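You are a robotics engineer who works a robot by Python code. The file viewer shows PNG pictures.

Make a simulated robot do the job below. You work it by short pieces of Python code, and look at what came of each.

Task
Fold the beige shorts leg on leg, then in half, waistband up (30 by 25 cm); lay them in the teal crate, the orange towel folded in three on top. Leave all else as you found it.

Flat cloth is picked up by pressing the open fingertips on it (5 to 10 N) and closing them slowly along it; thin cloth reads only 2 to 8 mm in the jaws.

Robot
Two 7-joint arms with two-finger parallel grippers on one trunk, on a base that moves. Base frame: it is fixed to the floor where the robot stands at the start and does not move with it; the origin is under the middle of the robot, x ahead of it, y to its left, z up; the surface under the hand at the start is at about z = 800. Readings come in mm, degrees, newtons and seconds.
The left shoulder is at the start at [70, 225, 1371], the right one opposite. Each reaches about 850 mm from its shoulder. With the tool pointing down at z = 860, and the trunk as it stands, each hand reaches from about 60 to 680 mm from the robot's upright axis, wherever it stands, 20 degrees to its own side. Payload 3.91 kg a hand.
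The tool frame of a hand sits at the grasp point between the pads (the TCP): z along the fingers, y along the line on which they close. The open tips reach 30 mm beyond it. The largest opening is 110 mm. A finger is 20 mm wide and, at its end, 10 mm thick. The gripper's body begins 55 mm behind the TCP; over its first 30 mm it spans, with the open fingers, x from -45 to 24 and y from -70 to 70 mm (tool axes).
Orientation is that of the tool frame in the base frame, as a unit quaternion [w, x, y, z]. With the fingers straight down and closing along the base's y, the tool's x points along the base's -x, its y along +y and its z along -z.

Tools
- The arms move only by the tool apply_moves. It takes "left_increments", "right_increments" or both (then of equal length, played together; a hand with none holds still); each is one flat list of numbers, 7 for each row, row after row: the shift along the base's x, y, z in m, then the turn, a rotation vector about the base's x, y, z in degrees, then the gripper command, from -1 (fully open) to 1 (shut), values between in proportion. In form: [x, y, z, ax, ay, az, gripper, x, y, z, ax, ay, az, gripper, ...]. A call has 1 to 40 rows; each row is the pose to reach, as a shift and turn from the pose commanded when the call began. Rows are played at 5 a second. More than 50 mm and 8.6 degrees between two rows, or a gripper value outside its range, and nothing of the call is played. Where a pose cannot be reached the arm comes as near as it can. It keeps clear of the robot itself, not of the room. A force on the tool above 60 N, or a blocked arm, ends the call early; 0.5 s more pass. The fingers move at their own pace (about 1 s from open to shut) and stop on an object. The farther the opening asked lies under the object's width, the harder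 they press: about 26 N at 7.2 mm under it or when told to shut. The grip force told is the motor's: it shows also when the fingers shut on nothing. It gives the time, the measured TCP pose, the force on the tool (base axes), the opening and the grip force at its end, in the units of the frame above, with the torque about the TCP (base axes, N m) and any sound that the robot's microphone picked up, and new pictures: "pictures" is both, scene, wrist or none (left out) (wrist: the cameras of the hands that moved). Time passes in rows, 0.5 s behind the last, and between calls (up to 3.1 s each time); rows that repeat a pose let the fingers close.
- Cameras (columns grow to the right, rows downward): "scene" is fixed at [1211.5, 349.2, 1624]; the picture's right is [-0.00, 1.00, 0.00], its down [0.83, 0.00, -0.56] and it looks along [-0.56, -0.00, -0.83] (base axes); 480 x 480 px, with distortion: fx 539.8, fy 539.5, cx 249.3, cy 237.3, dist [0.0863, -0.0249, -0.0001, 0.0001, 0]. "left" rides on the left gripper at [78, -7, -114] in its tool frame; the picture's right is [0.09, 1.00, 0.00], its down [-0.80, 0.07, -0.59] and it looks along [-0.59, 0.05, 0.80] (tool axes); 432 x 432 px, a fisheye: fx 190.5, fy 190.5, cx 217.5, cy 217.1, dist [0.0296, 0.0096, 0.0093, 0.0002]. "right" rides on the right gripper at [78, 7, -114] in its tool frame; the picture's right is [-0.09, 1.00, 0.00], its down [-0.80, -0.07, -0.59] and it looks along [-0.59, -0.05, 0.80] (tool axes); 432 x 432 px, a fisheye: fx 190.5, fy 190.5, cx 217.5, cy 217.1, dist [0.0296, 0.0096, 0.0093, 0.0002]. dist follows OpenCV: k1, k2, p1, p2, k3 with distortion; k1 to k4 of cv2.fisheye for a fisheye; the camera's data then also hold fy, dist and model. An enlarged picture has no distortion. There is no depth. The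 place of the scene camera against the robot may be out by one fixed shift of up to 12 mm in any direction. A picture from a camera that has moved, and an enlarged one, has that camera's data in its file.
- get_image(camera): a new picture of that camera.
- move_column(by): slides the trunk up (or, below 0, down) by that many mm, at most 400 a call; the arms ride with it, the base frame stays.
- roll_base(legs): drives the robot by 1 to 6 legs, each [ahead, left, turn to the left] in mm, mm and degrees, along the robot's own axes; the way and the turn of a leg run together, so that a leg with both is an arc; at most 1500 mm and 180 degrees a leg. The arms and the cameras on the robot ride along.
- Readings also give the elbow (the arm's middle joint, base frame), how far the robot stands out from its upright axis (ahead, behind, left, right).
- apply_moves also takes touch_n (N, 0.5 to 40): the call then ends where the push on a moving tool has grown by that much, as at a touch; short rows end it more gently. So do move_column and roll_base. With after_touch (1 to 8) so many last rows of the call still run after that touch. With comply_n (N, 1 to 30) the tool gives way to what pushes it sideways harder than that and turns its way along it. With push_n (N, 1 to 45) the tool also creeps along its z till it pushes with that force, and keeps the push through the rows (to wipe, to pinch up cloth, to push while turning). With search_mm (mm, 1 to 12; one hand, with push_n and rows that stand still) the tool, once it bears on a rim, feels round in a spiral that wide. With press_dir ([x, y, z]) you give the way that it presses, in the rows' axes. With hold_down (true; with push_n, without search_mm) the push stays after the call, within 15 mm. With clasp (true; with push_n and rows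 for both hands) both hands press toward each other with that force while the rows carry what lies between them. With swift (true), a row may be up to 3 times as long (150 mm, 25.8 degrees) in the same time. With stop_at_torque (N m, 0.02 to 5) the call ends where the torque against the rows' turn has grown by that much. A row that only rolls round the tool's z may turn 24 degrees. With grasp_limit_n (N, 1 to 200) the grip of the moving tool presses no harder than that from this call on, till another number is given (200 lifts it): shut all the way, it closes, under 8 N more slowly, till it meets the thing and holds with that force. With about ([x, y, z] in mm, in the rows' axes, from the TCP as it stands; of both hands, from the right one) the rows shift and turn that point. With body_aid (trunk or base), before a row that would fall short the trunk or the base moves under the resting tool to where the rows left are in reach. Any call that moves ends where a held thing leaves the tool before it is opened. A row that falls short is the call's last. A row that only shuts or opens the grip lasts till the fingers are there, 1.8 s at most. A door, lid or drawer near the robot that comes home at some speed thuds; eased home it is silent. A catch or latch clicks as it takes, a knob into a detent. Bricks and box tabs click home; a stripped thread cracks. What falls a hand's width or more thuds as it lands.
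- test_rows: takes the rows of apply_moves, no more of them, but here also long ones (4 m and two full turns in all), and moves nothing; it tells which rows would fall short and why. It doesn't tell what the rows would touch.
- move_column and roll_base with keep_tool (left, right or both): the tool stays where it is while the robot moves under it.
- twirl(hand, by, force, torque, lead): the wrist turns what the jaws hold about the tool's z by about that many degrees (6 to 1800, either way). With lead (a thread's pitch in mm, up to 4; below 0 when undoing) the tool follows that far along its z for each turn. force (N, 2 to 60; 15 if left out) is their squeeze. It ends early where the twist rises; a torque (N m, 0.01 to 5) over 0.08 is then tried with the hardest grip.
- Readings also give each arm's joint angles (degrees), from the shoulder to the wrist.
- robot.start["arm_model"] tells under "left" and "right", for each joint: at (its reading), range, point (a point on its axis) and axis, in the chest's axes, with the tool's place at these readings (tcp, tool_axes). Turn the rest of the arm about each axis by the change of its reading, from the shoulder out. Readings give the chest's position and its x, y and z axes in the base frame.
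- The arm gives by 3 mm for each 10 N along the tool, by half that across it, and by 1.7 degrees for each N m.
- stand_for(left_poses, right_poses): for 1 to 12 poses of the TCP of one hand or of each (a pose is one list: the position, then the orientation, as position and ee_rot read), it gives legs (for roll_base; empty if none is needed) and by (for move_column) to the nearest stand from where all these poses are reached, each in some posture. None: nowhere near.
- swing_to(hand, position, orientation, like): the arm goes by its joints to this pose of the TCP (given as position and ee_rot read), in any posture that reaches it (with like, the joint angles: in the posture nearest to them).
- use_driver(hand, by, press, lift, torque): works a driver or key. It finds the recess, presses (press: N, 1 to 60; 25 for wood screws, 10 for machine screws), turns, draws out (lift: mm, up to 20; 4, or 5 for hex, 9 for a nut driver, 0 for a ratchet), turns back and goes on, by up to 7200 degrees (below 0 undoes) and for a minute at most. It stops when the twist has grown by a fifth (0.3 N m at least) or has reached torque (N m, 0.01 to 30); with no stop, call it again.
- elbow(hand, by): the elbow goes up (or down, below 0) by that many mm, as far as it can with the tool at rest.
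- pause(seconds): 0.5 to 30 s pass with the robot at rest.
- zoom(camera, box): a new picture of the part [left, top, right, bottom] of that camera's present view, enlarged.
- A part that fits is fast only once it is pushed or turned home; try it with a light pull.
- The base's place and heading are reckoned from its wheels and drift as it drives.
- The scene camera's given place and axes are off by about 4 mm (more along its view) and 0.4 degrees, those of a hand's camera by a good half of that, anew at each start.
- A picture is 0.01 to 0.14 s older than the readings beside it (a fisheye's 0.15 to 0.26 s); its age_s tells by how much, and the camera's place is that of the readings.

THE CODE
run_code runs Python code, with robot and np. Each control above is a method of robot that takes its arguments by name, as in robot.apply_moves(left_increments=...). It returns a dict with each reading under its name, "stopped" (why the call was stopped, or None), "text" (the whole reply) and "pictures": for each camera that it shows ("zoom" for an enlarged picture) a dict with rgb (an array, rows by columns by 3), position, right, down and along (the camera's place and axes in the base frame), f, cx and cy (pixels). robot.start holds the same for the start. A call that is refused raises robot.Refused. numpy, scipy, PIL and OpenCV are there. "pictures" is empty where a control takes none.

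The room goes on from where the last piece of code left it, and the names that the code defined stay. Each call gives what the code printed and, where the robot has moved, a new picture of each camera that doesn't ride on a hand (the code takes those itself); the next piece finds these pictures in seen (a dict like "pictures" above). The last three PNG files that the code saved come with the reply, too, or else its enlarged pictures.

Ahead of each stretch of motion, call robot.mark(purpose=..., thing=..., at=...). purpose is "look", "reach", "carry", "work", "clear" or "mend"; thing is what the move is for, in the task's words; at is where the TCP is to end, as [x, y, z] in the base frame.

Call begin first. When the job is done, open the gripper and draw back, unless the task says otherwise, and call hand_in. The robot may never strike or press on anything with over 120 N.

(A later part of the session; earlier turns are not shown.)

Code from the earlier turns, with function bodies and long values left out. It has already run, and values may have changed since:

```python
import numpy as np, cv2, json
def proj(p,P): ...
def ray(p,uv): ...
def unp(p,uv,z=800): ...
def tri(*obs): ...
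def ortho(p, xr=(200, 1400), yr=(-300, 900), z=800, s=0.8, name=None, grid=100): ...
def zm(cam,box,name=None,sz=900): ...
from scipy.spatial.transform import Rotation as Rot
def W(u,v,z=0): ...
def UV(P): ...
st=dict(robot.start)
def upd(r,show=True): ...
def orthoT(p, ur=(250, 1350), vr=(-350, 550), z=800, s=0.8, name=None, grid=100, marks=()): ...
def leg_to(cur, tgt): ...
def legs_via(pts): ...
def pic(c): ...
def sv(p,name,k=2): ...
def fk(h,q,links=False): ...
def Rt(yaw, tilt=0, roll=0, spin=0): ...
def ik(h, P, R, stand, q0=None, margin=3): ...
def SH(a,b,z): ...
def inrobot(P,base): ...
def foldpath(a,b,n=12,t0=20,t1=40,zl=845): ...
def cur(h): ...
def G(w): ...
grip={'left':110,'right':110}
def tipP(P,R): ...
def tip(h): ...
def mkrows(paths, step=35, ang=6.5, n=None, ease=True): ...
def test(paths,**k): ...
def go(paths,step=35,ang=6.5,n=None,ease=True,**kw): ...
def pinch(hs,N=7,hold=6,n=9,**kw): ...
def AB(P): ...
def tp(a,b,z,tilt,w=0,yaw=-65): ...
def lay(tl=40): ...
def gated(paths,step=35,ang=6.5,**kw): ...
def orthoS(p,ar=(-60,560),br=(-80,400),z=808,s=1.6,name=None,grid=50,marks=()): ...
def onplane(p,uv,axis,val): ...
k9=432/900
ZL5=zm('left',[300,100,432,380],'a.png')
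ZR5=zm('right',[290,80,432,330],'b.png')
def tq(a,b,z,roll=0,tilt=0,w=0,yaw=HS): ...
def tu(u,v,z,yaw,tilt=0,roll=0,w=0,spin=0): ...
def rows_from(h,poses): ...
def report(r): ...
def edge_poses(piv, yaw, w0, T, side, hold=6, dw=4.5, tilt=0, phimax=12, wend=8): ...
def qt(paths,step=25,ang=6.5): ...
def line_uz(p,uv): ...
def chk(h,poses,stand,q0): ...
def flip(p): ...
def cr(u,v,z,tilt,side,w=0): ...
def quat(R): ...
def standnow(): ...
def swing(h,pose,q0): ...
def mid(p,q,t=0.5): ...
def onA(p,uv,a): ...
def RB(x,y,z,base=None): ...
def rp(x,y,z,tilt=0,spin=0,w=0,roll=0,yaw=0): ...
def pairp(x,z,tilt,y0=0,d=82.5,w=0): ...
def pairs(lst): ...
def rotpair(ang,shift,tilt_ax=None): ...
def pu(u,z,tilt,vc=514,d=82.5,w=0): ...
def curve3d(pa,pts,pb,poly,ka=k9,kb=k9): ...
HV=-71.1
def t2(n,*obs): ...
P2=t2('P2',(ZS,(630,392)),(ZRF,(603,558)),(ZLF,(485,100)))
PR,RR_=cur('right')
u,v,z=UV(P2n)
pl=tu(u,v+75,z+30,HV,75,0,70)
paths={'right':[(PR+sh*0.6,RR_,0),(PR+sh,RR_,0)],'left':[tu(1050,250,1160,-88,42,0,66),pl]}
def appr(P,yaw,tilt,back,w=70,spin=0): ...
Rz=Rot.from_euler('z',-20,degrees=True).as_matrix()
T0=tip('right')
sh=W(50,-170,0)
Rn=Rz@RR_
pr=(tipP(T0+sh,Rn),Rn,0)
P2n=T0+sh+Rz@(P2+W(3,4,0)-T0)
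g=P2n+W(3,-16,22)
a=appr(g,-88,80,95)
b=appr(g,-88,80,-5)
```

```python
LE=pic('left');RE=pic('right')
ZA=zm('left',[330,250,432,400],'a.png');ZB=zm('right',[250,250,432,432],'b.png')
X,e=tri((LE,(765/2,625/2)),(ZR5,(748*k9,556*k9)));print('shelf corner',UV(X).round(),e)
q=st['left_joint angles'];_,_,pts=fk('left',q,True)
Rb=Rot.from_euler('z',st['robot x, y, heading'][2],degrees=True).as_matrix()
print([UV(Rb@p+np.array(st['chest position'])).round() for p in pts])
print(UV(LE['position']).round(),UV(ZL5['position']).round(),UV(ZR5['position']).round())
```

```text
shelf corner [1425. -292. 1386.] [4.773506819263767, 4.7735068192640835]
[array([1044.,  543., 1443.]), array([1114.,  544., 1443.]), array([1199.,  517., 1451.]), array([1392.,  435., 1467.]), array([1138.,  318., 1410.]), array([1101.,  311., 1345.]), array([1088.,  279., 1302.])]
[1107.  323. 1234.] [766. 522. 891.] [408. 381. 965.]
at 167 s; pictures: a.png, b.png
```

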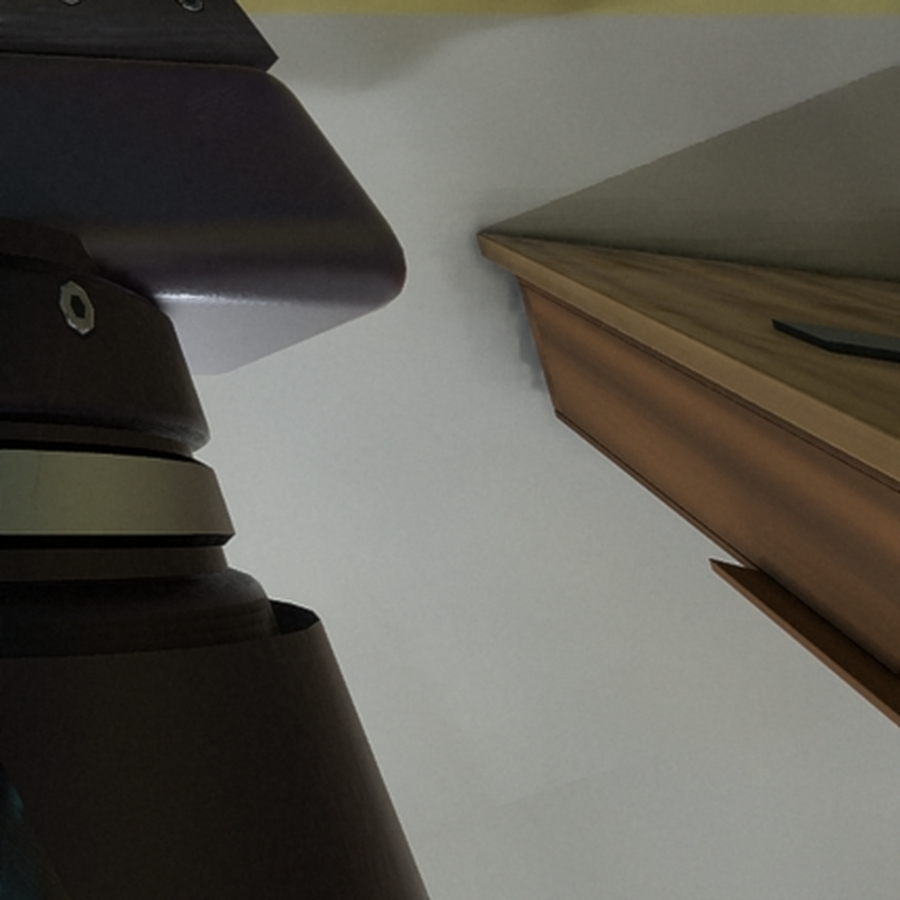

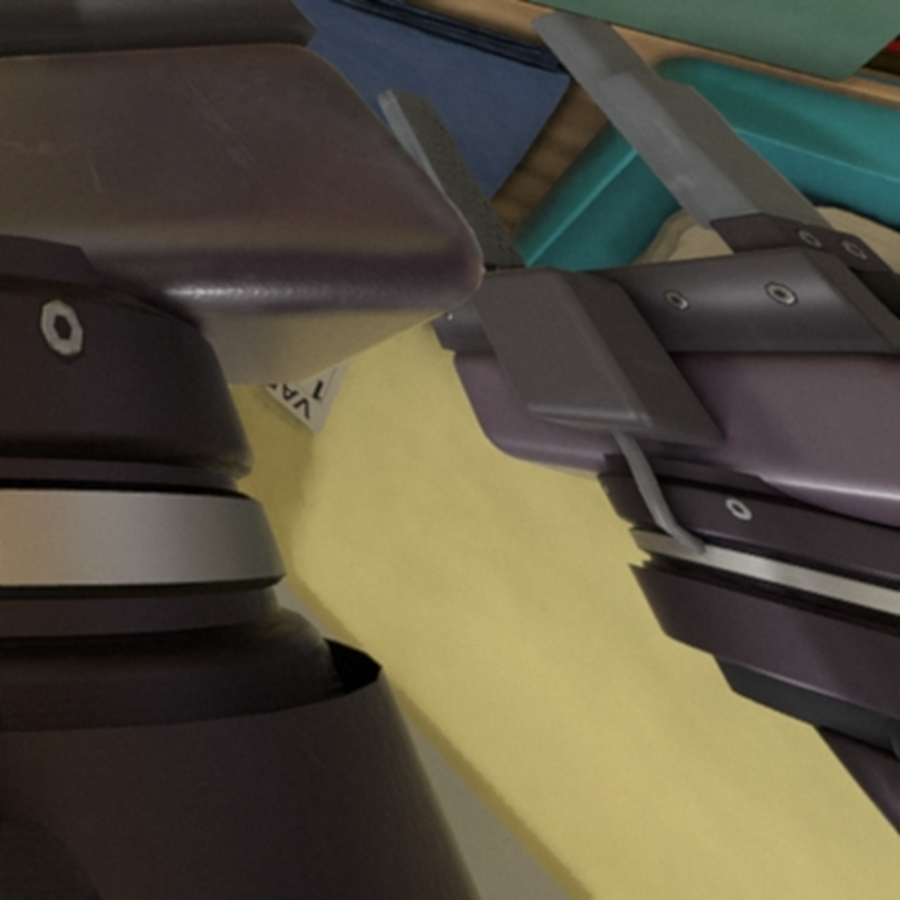

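```python
print('red thing before',onplane(ZL5,(678*k9,605*k9),'u',1450),onplane(ZL5,(700*k9,627*k9),'u',1450))
robot.mark(purpose='mend',thing='left forearm clear of the wall shelf',at=[float(x) for x in np.array(st['left_position'])+W(-170,0,0)])
upd(robot.roll_base(legs=legs_via([(718,609,st['robot x, y, heading'][2])])))
du=UV(st['robot x, y, heading'][:2])[0]-888
Rn=Rz@RR_;pr=(tipP(T0+sh+W(du,0,0),Rn),Rn,0)
P2n=T0+sh+W(du,0,0)+Rz@(P2+W(3,4,0)-T0);g=P2n+W(3,-16,22)
a=appr(g,-88,80,95);b=appr(g,-88,80,-5)
grip['left']=66
robot.mark(purpose='reach',thing='orange towel, second corner',at=[float(x) for x in g])
r=gated({'right':[pr],'left':[a]},20,6)
sv(pic('left'),'a.png');sv(pic('right'),'b.png')
```

```text
red thing before [1450.  262. 1426.] [1450.  310. 1429.]
t 169.3 stopped stopped in leg 1: the robot was blocked (no touch is felt but through what it carries); the commanded pose is now the measured one base [634.0, 863.8, -69.6] uv [880. 612.] chest [637.1, 857.9, 1442.5]
  left uvz [1051.6  198.5 1193.5] F [3.0, -2.5, -0.1] w 66.1 g 0.0 j [105.5, 70.1, -115.6, 141.6, -49.7, -31.4, 124.3] elb [1384.  435. 1466.]
  right uvz [ 896.3   56.3 1369.4] F [-0.1, -2.3, -0.4] w 4.6 g 26.0 j [136.4, 1.6, -116.3, 100.8, -72.4, -6.5, 105.6] elb [ 670.  321. 1654.]
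t 172.0 stopped None base [634.0, 863.8, -69.6] uv [880. 612.] chest [637.1, 856.9, 1443.1]
  left uvz [ 966.4  158.3 1191.8] F [2.1, -2.1, 0.0] w 69.1 g 0.1 j [56.8, 47.5, -119.5, 128.1, 73.6, -39.3, 30.6] elb [1319.  376. 1317.]
  right uvz [ 930.   -39.7 1368.3] F [0.3, -2.1, -1.1] w 4.4 g 25.9 j [126.1, -15.1, -123.5, 64.3, -73.4, -0.3, 97.2] elb [ 755.  300. 1603.]
["left joints allow a turn about the tool's z of: [210.0, -140.0]", "right joints allow a turn about the tool's z of: [80.0, -10.0]", 'the left forearm leant on something, up to 29 N', 'stops so far: 2']
at 172 s; pictures: scene, a.png, b.png
```

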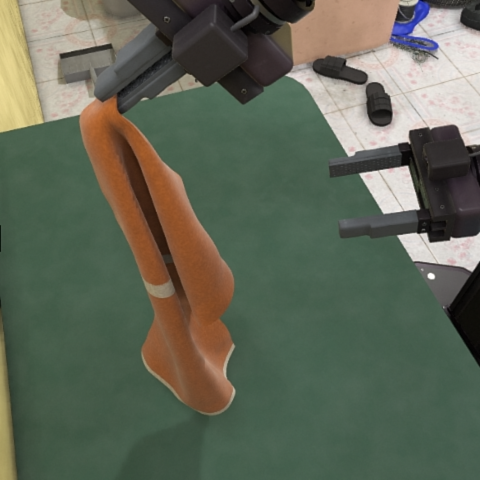

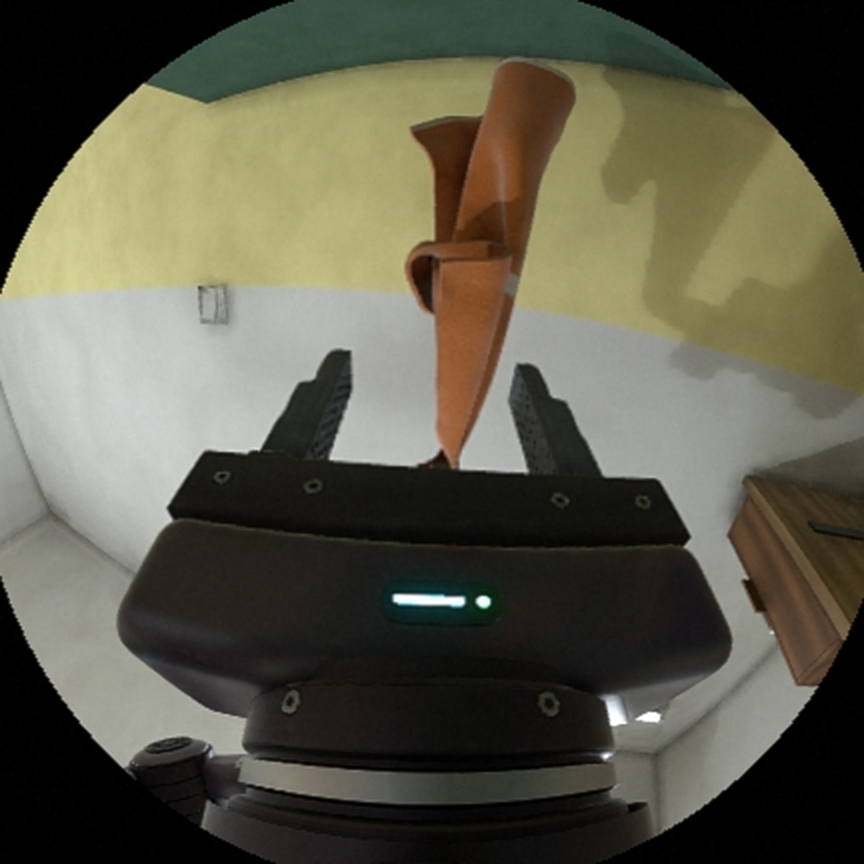

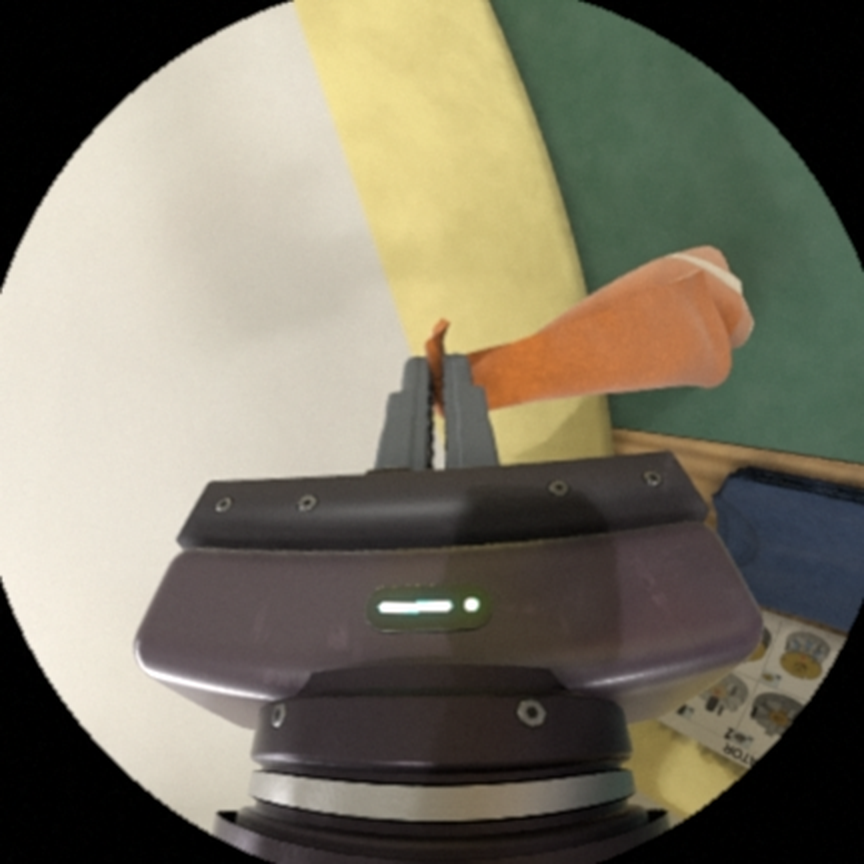

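```python
_upd=upd
def upd(r,show=True):
    _upd(r,show)
    if r.get('stopped'): raise RuntimeError('stopped: '+str(r['stopped']))
    return r
ZA2=zm('left',[300,130,432,432],'a.png')
ZS2=zm('scene',[60,80,400,420],'b.png')
ZL2=zm('left',[170,20,310,240],'c.png')
```

```text
at 177 s; pictures: a.png, b.png, c.png
```

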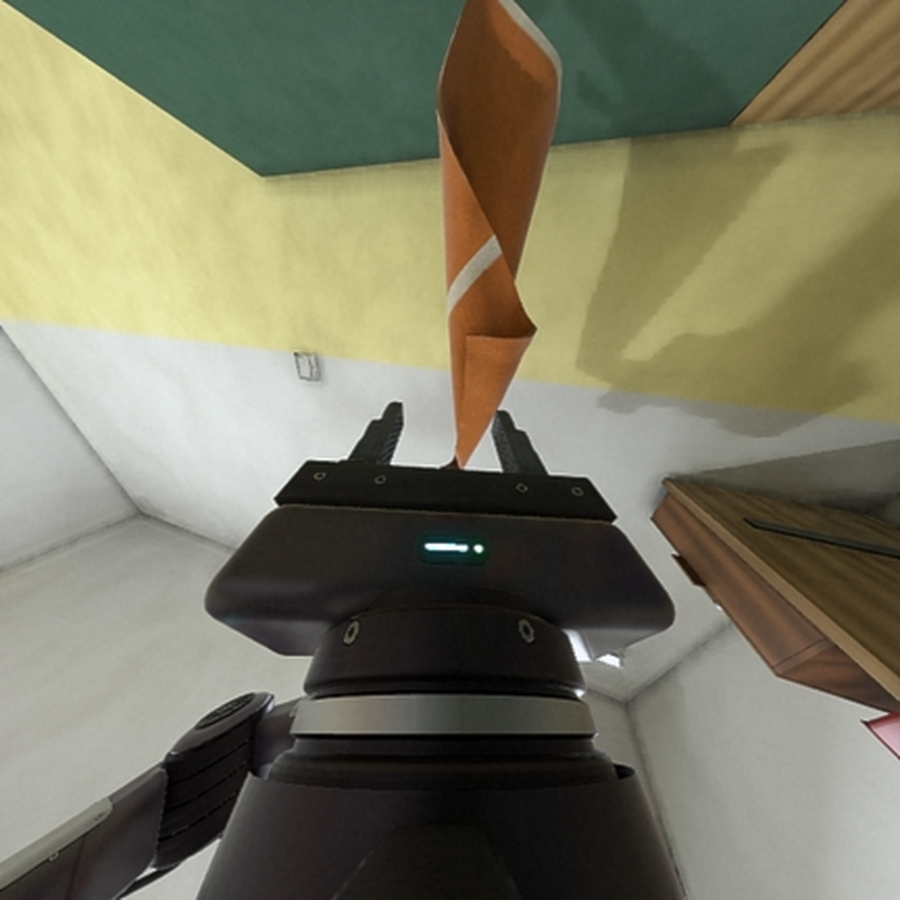

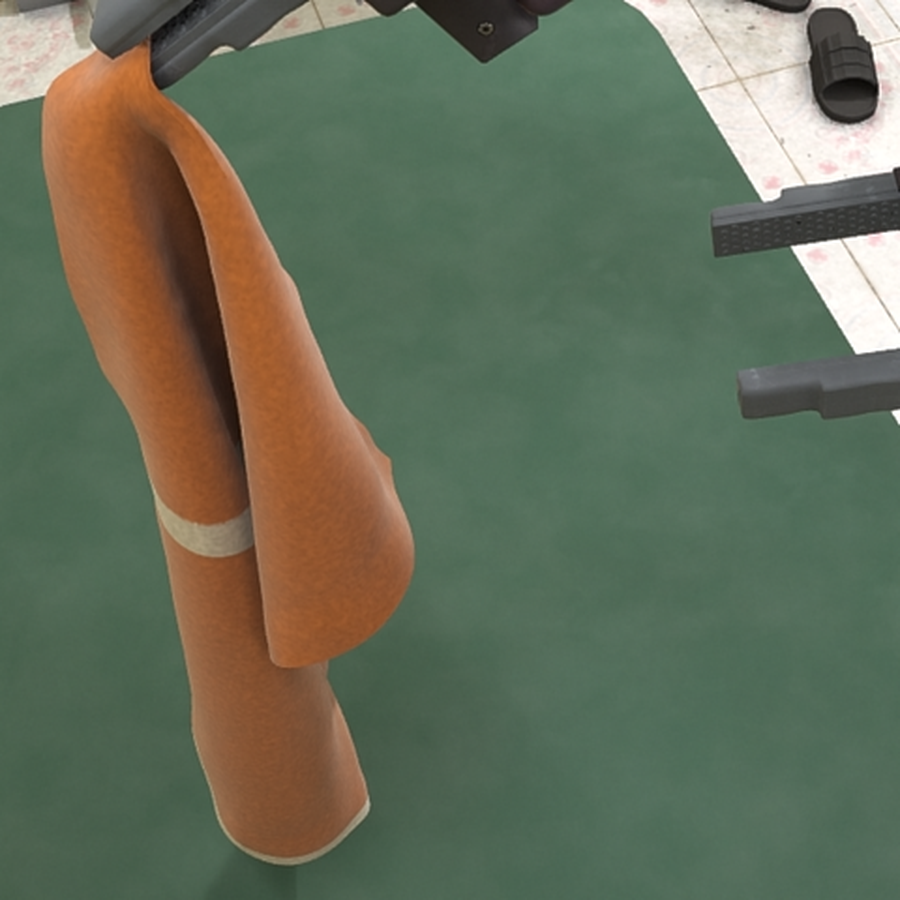

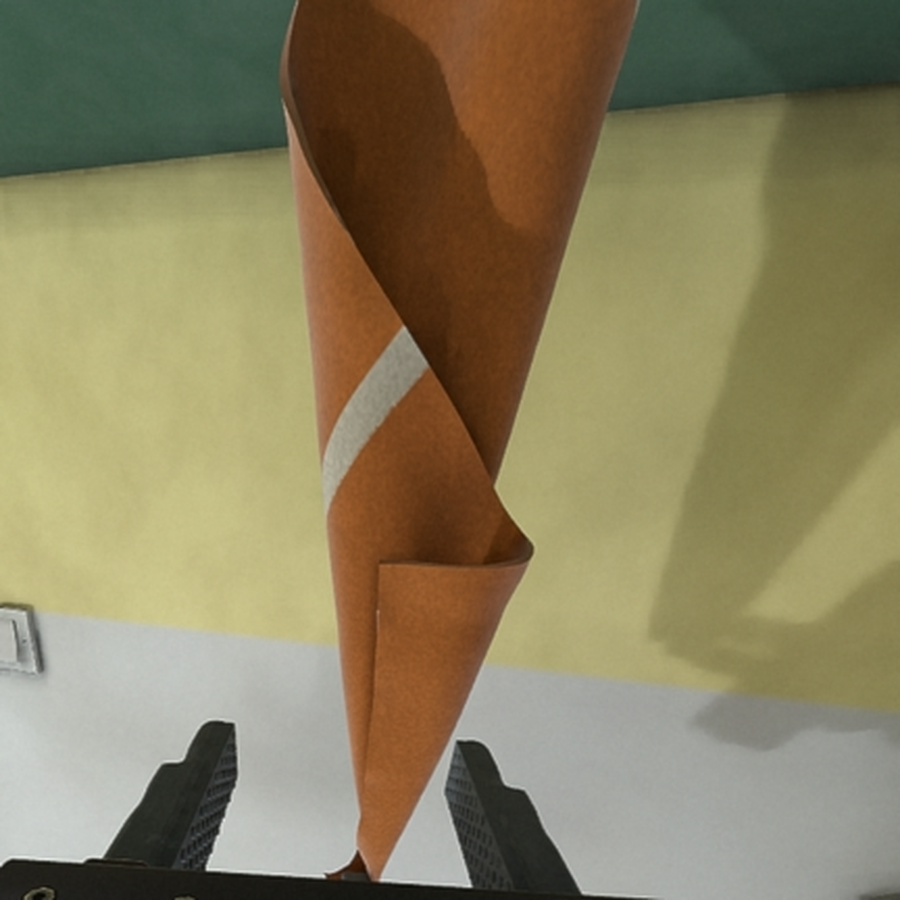

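```python
for uv in[(675,600),(697,628),(702,620)]:
    X,e=tri((ZL5,np.array(uv)*k9),(ZA2,np.array((863,720))*k9));print('red',UV(X).round(),np.round(e,1))
ZL3=zm('left',[185,95,285,195],'a.png')
ZS3=zm('scene',[130,170,290,330],'b.png')
ZR3=zm('right',[270,100,400,230],'c.png')
```

```text
red [-338.  928.   91.] [48.8 48.8]
red [172. 687. 471.] [45. 45.]
red [-10. 758. 346.] [35.4 35.4]
at 181 s; pictures: a.png, b.png, c.png
```

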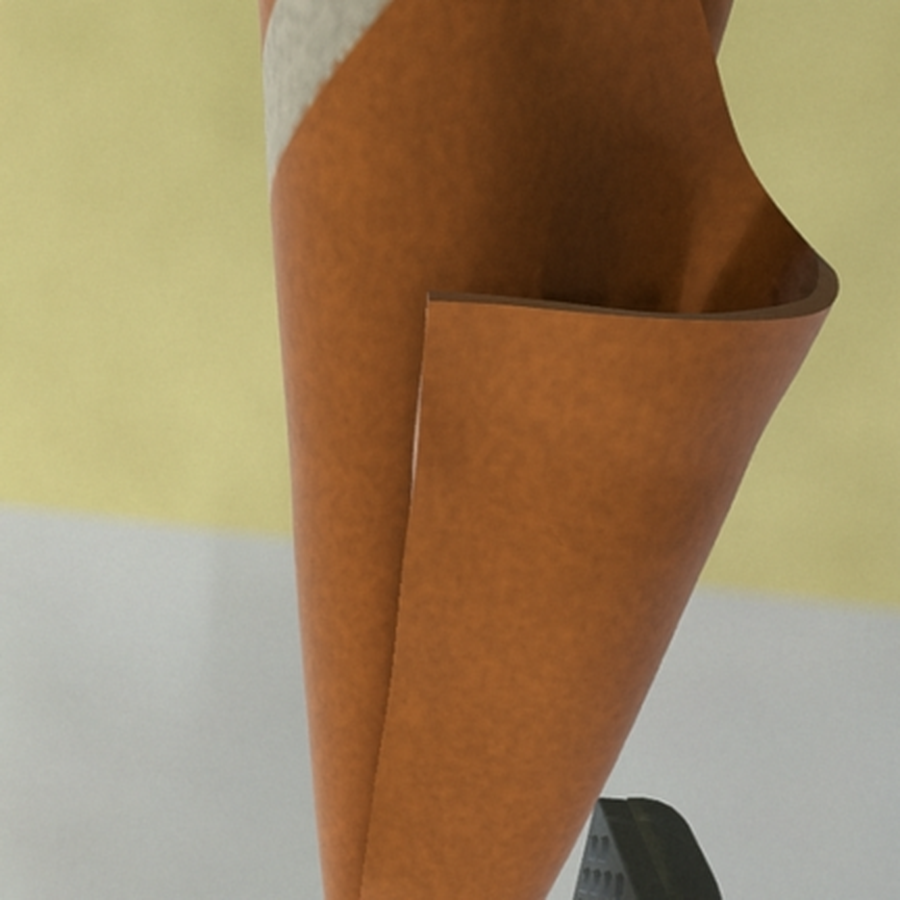

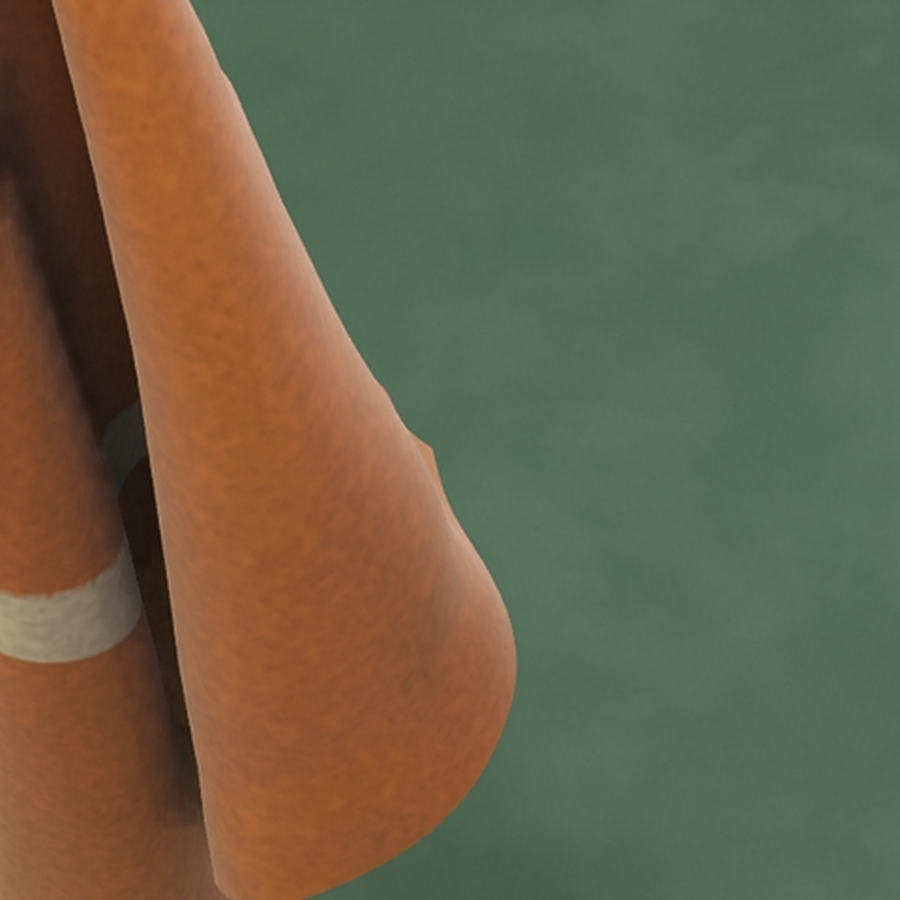

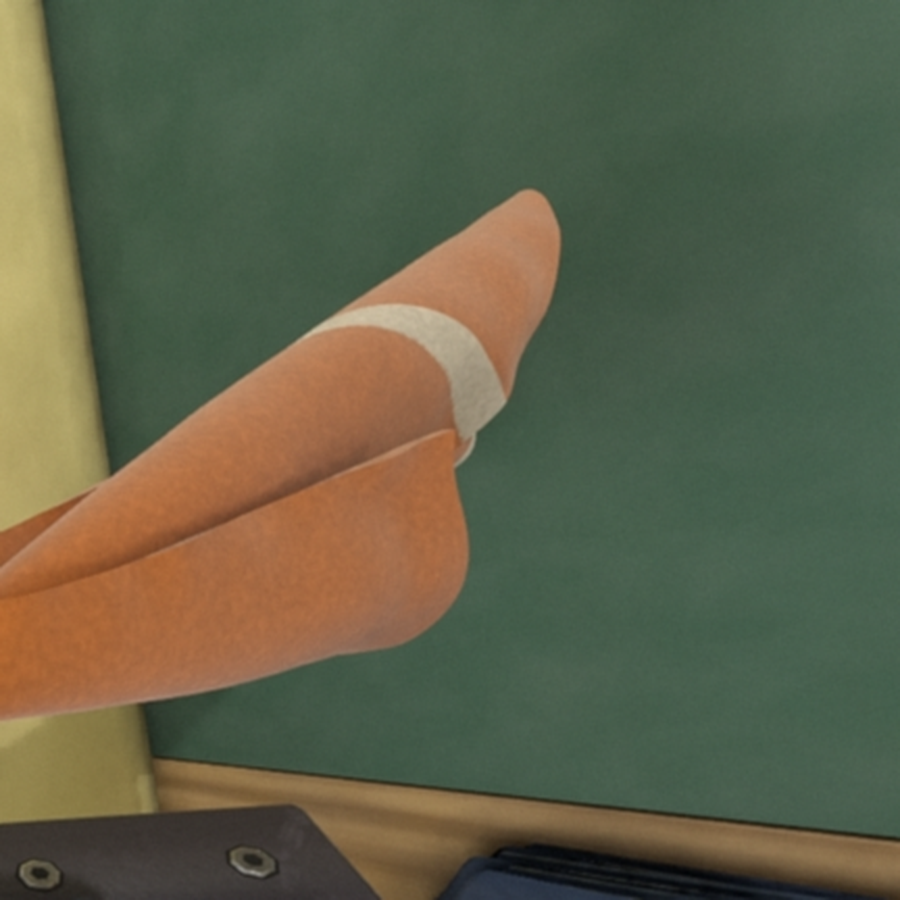

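```python
print('red now',[onplane(ZA2,np.array((863,720))*k9,'u',u) for u in(1430,1470,1520)],'before',[onplane(ZL5,np.array((675,600))*k9,'u',u) for u in(1430,1470,1520)],[onplane(ZL5,np.array((700,628))*k9,'u',u) for u in(1430,1470,1520)])
T0=tip('right');print(UV(T0))
P2=t2('P2',(ZL3,(428,298)),(ZR3,(455,431)),(ZS3,(433,447)))
P2b=t2('P2 hands',(ZL3,(428,298)),(ZR3,(455,431)))
print('short edge');e1=curve3d(ZL3,[(420,400),(408,520),(392,680),(372,830)],ZR3,[(455,431),(400,445),(340,472),(260,505),(160,550),(0,598)])
print('long edge');e2=curve3d(ZL3,[(520,306),(620,316),(720,319),(800,310)],ZR3,[(455,431),(455,480),(466,530),(467,575),(445,618),(400,645),(350,655)])
print('body')
t2('stripe at edge',(ZL2,(415,345)),(ZR3,(487,418)))
```

```text
red now [array([1430.,   82., 1453.]), array([1470.,   63., 1483.]), array([1520.,   40., 1520.])] before [array([1430.,  261., 1405.]), array([1470.,  245., 1436.]), array([1520.,  225., 1475.])] [array([1430.,  317., 1415.]), array([1470.,  305., 1447.]), array([1520.,  290., 1486.])]
[ 922.34227899  -61.36994179 1349.03792611]
P2 [ 937.   -4. 1119.] [3.6 4.3 2.1] dist 237
P2 hands [ 936.   -7. 1119.] [3.6 3.6] dist 237
short edge
(420, 400) [ 936.  -30. 1137.] 0.1
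(408, 520) [ 935.  -35. 1160.] 0.0
(392, 680) [ 935.  -41. 1196.] 0.1
(372, 830) [ 933.  -44. 1232.] 0.0
long edge
(520, 306) [ 957.   -4. 1120.] 0.1
(620, 316) [ 975.   -2. 1120.] 0.0
(720, 319) [ 992.   -7. 1119.] 0.1
(800, 310) [1006.  -23. 1116.] 0.0
body
stripe at edge [ 939.  -16. 1034.] [3.2 3.2] dist 319
at 181 s; pictures: none, as the robot has not moved
```

```python
Tb=tip('right')
robot.mark(purpose='mend',thing='left elbow clear of the wall shelf',at=[float(x) for x in np.array(st['left_position'])+W(-170,0,0)])
r=robot.roll_base(legs=legs_via([(710,612,st['robot x, y, heading'][2])]));report(r)
P2e=P2+(tip('right')-Tb);E=P2e+W(22,0,0);print(UV(E))
for yaw in(-71,-85):
  for tl in(120,135):
    for sp in(-90,90):
      a=appr(E,yaw,tl,60,40,sp);b=appr(E,yaw,tl,-20,40,sp)
      print(yaw,tl,sp,qt({'left':[a,b]},45,10)[:150])
```

```text
t 183.2 stopped None base [472.0, 808.8, -69.7] uv [709. 612.] chest [480.6, 804.2, 1441.9]
  left uvz [ 800.4  158.8 1191.3] F [1.8, -3.1, -0.3] w 69.1 g 0.0 j [57.1, 47.8, -119.5, 128.3, 73.4, -39.3, 30.9] elb [1149.  376. 1317.]
  right uvz [ 764.2  -39.2 1367.3] F [0.2, -2.7, -1.3] w 4.4 g 26.7 j [121.7, -12.9, -116.4, 61.9, -78.3, -7.4, 93.1] elb [ 574.  288. 1586.]
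['stops so far: 2']
[ 792.6472468    -3.99822731 1118.45791367]
-71 120 -90 OK
-71 120 90 OK
-71 135 -90 left hand would fall short: row 11, 12, 13, 14, 15, 16 (row 11: the arm would meet the robot's body; short by 6.0 mm and 4.0 degrees; the last pose is
-71 135 90 OK
-85 120 -90 OK
-85 120 90 OK
-85 135 -90 OK
-85 135 90 OK
at 184 s; pictures: scene
```

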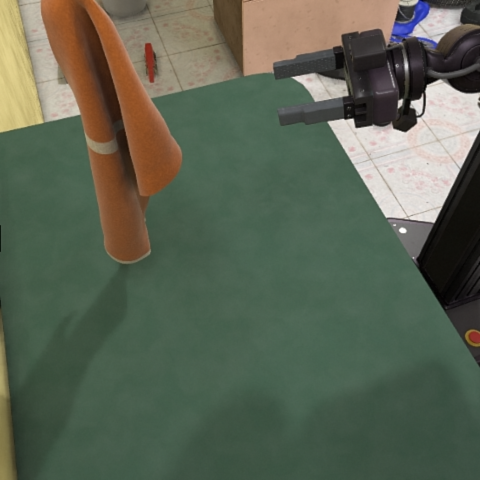

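```python
YW,TL,SP=-82,130,-90
a=appr(E,YW,TL,70,40,SP)
robot.mark(purpose='reach',thing='orange towel, second corner',at=[float(x) for x in appr(E,YW,TL,-20,40,SP)[0]])
r=gated({'left':[a]},30,7)
sv(pic('left'),'a.png')
```

```text
t 189.1 stopped None base [472.1, 808.8, -69.7] uv [709. 612.] chest [474.6, 801.8, 1441.9]
  left uvz [ 801.6   72.1 1054.1] F [3.4, -2.7, -1.4] w 41.0 g 0.0 j [10.8, -6.0, -27.6, 40.5, 47.0, 73.3, -55.1] elb [ 895.  472. 1153.]
  right uvz [ 758.6  -38.8 1367.3] F [0.5, -2.7, 0.0] w 4.4 g 26.2 j [121.7, -13.0, -116.3, 62.0, -78.3, -7.5, 93.2] elb [ 574.  288. 1586.]
["left joints allow a turn about the tool's z of: [20.0, -330.0]", 'stops so far: 2']
at 189 s; pictures: scene, a.png
```

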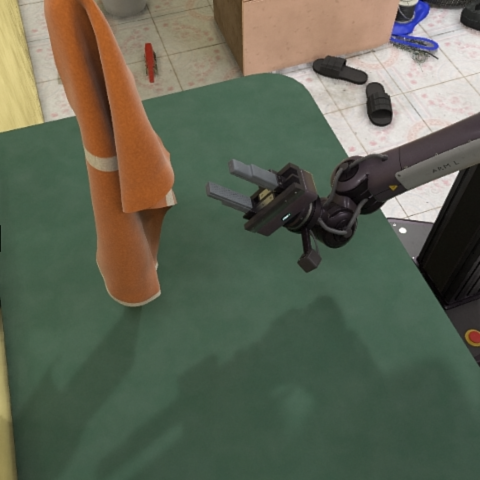

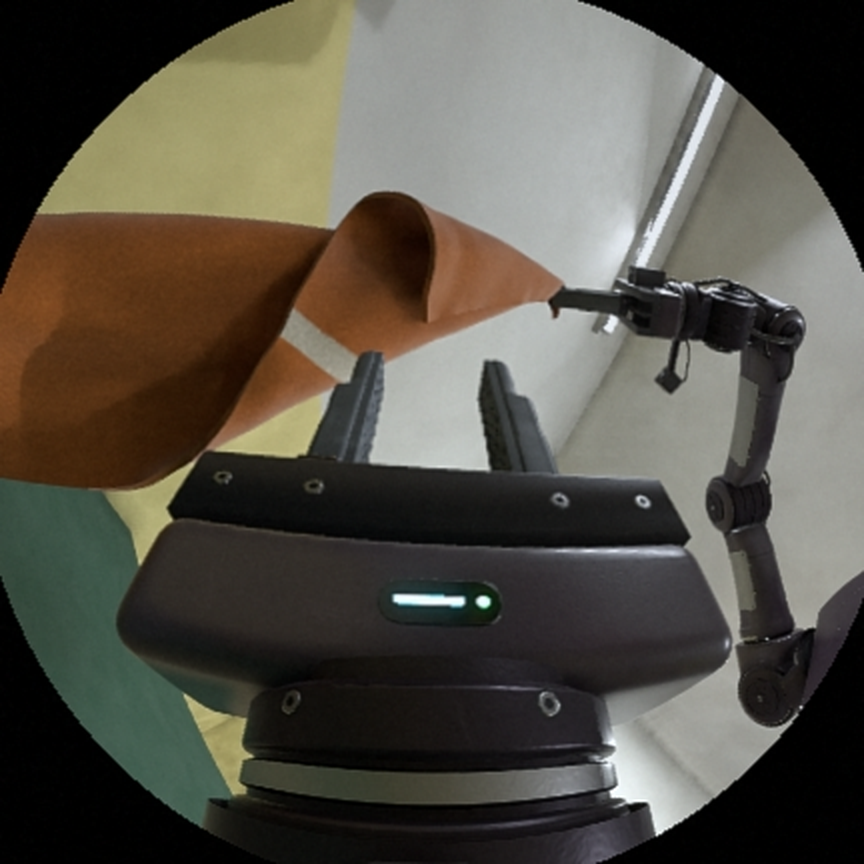

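```python
def zat(cam,P,half,name=None):
    p=pic(cam);x,y=proj(p,P);N=p['rgb'].shape[0]
    x=min(max(x,half),N-half);y=min(max(y,half),N-half)
    return zm(cam,[int(x-half),int(y-half),int(x+half),int(y+half)],name)
ZL4=zat('left',E,60,'a.png');ZR4=zat('right',E,45,'b.png');ZS4=zat('scene',E,60,'c.png')
```

```text
at 192 s; pictures: a.png, b.png, c.png
```

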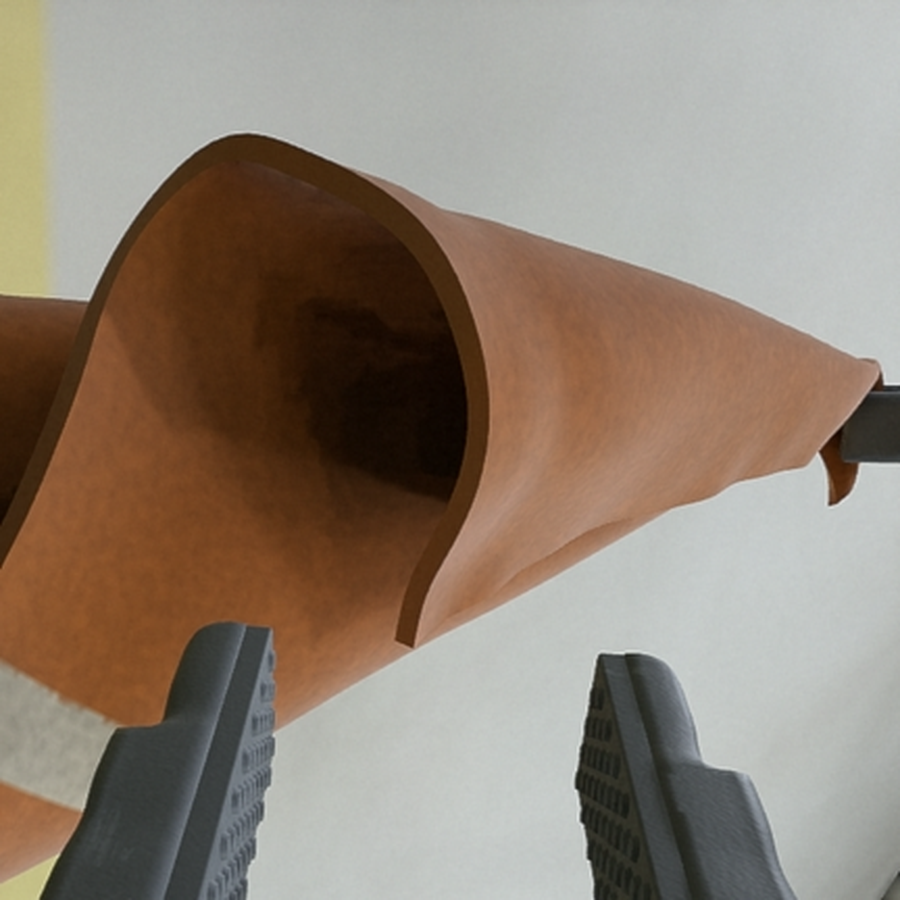

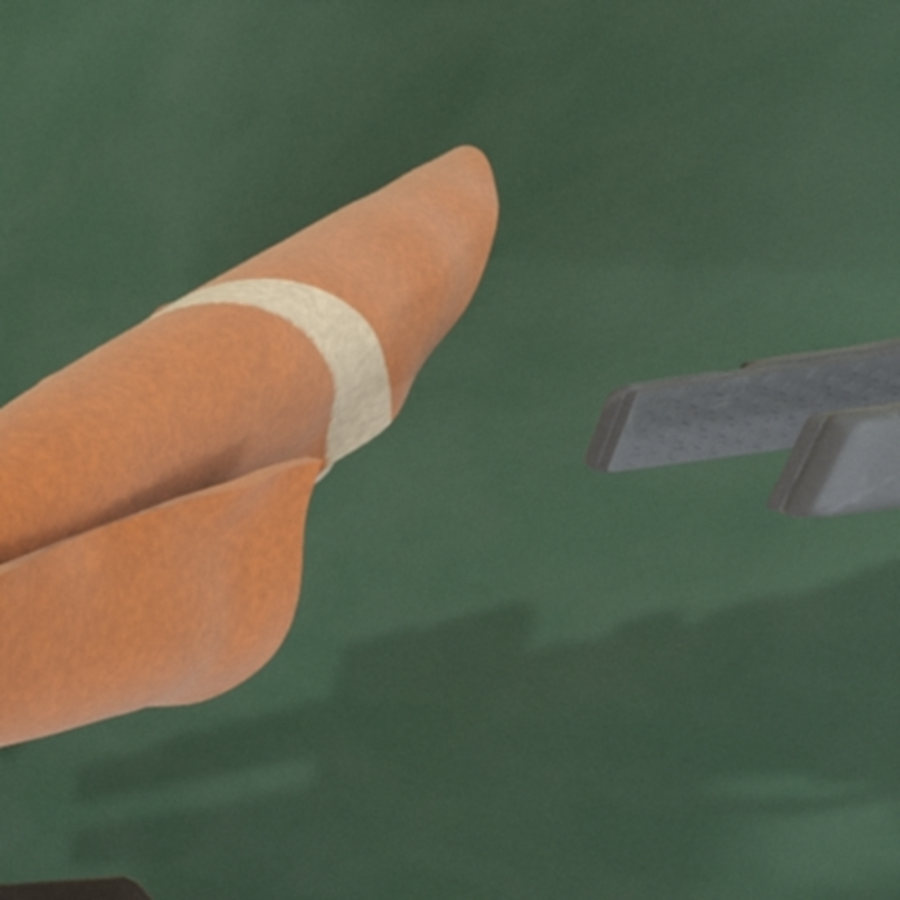

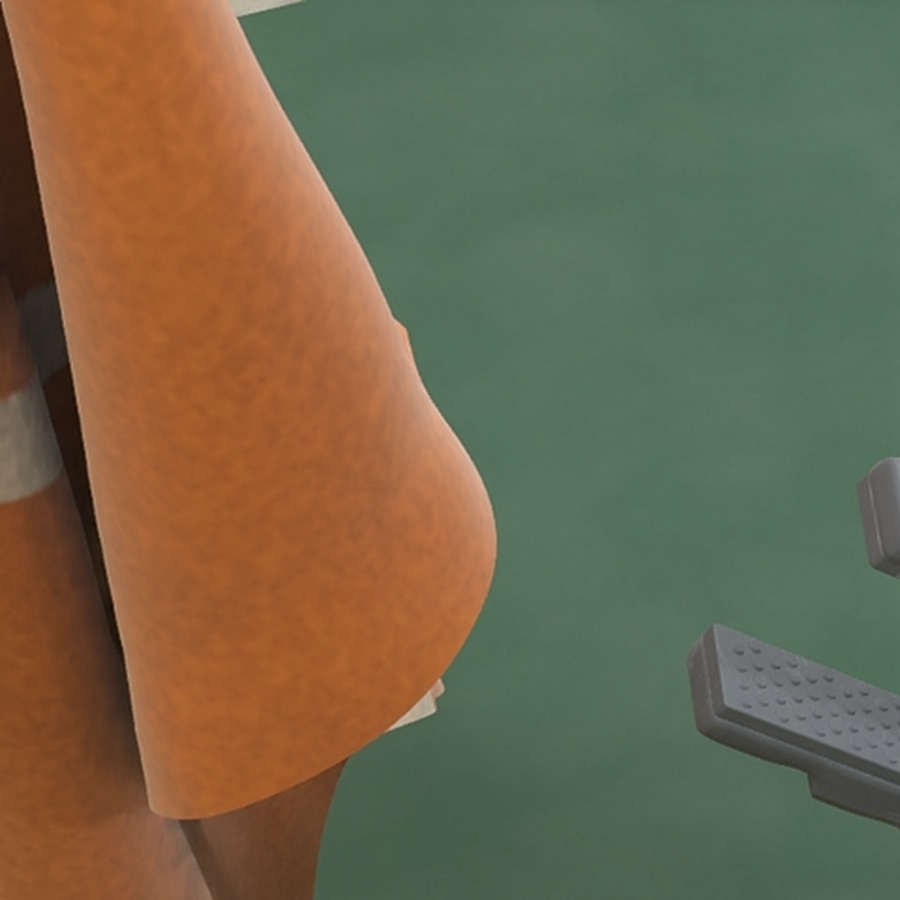

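```python
print(UV(t2('P2',(ZL4,(404,643)),(ZR4,(323,459)),(ZS4,(405,325)))))
robot.pause(seconds=8)
def omask(im):
    im=im.astype(float);return (im[...,0]>1.35*im[...,1])&(im[...,0]>50)
for i in range(4):
    m=omask(pic('scene')['rgb'][150:330,60:200]);ys,xs=np.nonzero(m);print(round(xs.mean(),1),round(ys.mean(),1),m.sum());robot.pause(seconds=0.5)
ZL4=zat('left',E,60,'a.png');ZR4=zat('right',E,45,'b.png');ZS4=zat('scene',E,60,'c.png')
```

```text
P2 [ 768.   -6. 1120.] [5.7 6.7 3.1] dist 282
[ 768.14771796   -5.5717842  1119.76740492]
72.2 62.0 7890
72.5 62.3 7839
72.4 63.5 7971
72.1 62.5 7939
at 205 s; pictures: scene, a.png, b.png, c.png
```

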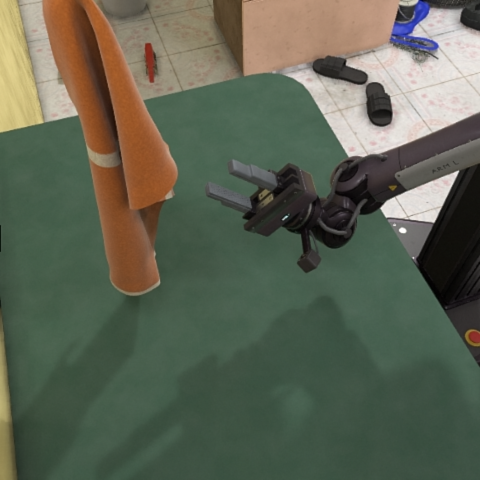

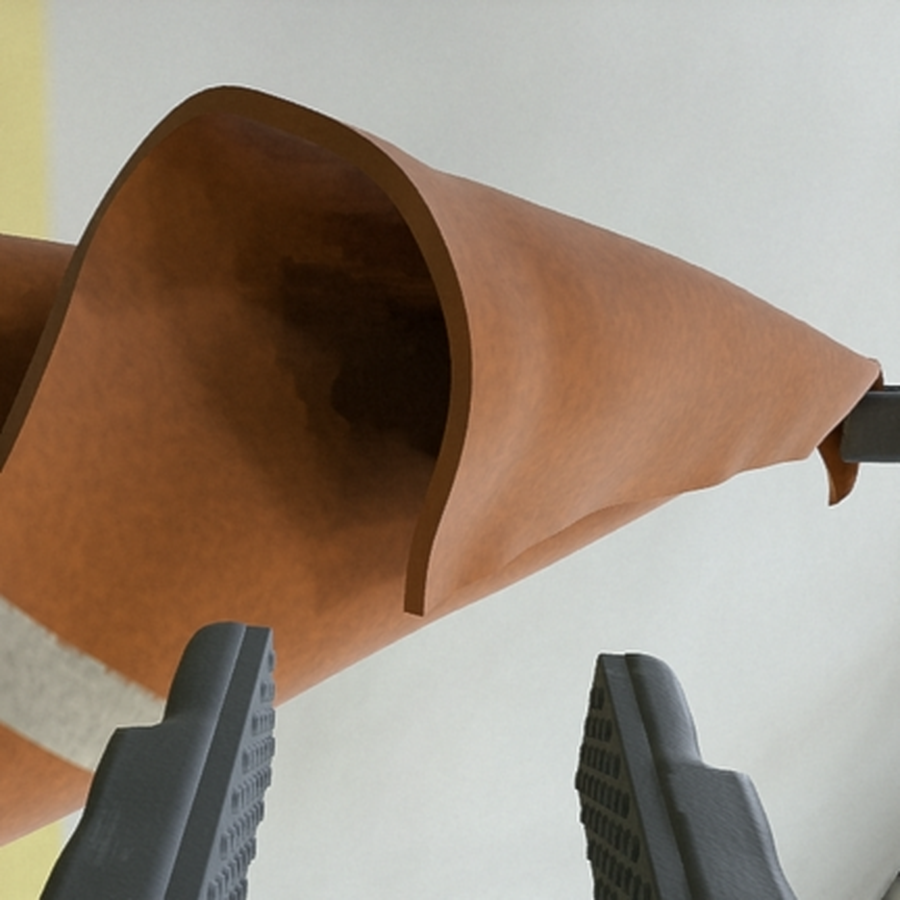

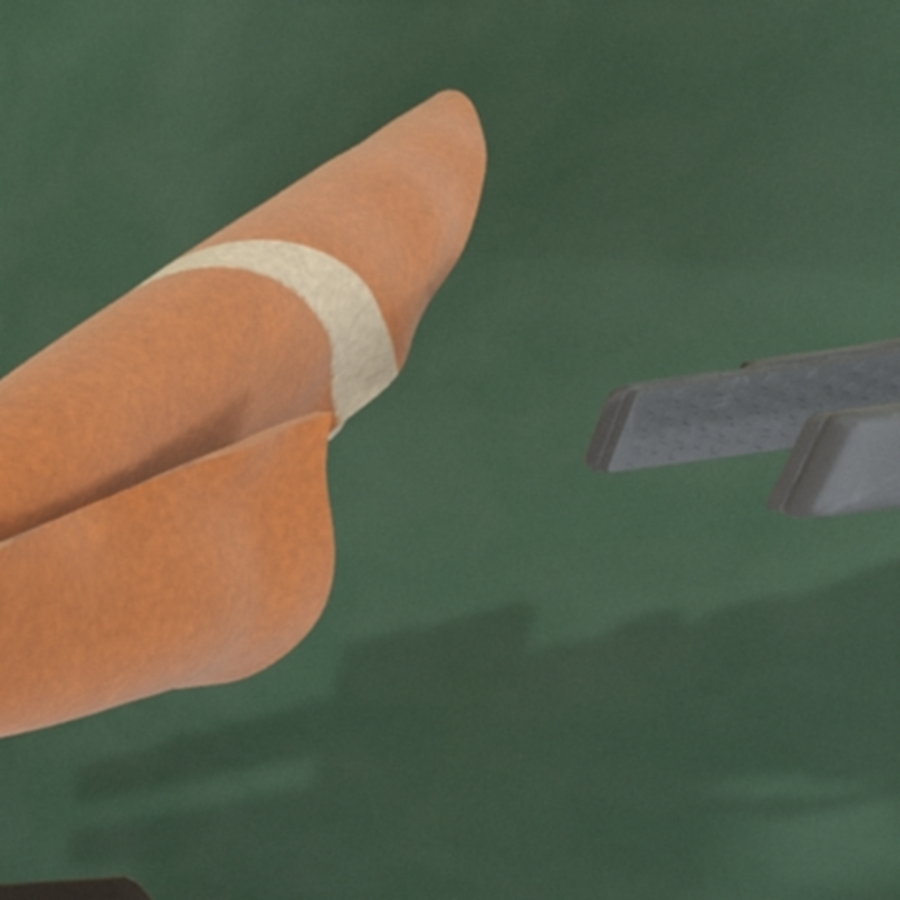

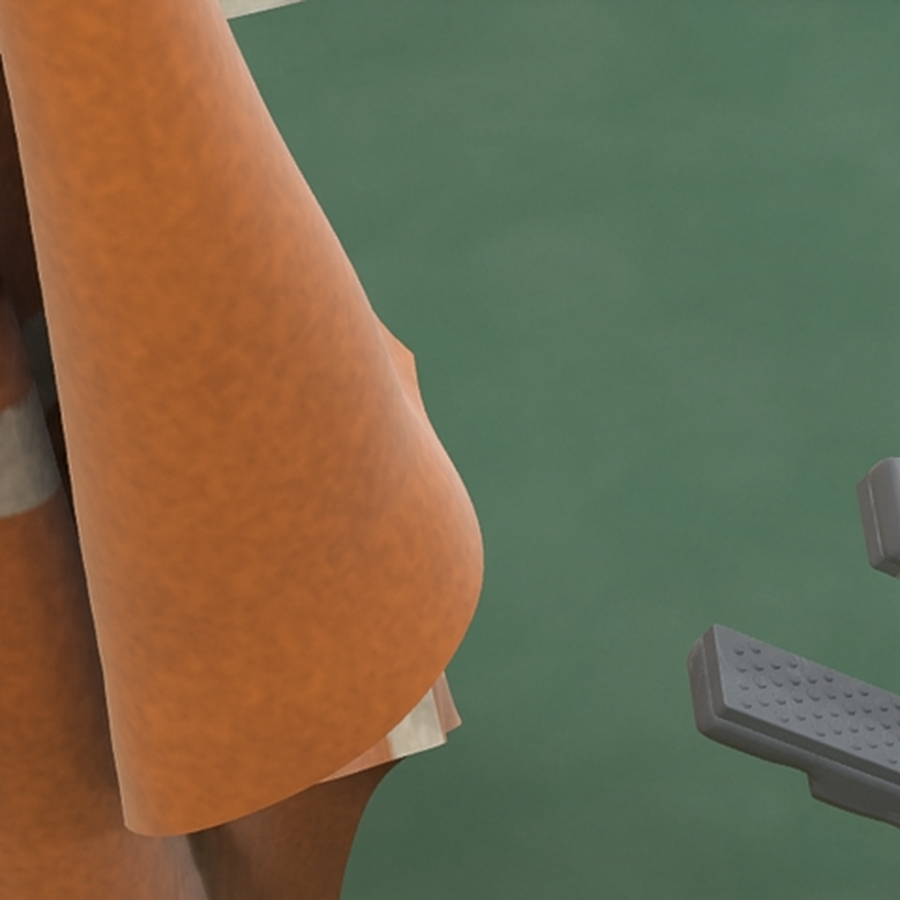

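```python
Pc=t2('P2',(ZL4,(414,613)),(ZR4,(333,413)),(ZS4,(413,354)))
E=W(790,-4.5,1120)
Pl,Rl=cur('left');print('E in tool',Rl.T@(E-tip('left')),'corner',Rl.T@(Pc-tip('left')), 'px of E',proj(ZL4,E)/k9)
b=appr(E,YW,TL,-22,40,SP)
r=gated({'left':[b]},18,6)
zm('left',[160,110,280,230],'a.png')
```

```text
P2 [ 767.   -6. 1117.] [2.4 2.7 1.1] dist 284
E in tool [ 2.87512052  0.77013238 71.69650091] corner [-19.24282274  -4.69739318  74.11011087] px of E [449.79423381 519.2417902 ]
t 207.3 stopped None base [472.1, 808.8, -69.7] uv [709. 612.] chest [474.7, 801.6, 1441.9]
  left uvz [7.9170e+02 6.0000e-01 1.1151e+03] F [2.5, -2.7, -3.9] w 41.0 g 0.0 j [19.0, -4.0, -33.4, 43.6, 45.7, 60.7, -56.5] elb [ 905.  432. 1165.]
  right uvz [ 758.6  -39.  1367.4] F [-0.7, -2.7, -0.6] w 4.4 g 26.2 j [121.7, -12.9, -116.3, 62.0, -78.4, -7.5, 93.2] elb [ 574.  288. 1586.]
["left joints allow a turn about the tool's z of: [60.0, -170.0]", 'stops so far: 2']
at 207 s; pictures: scene, a.png
```

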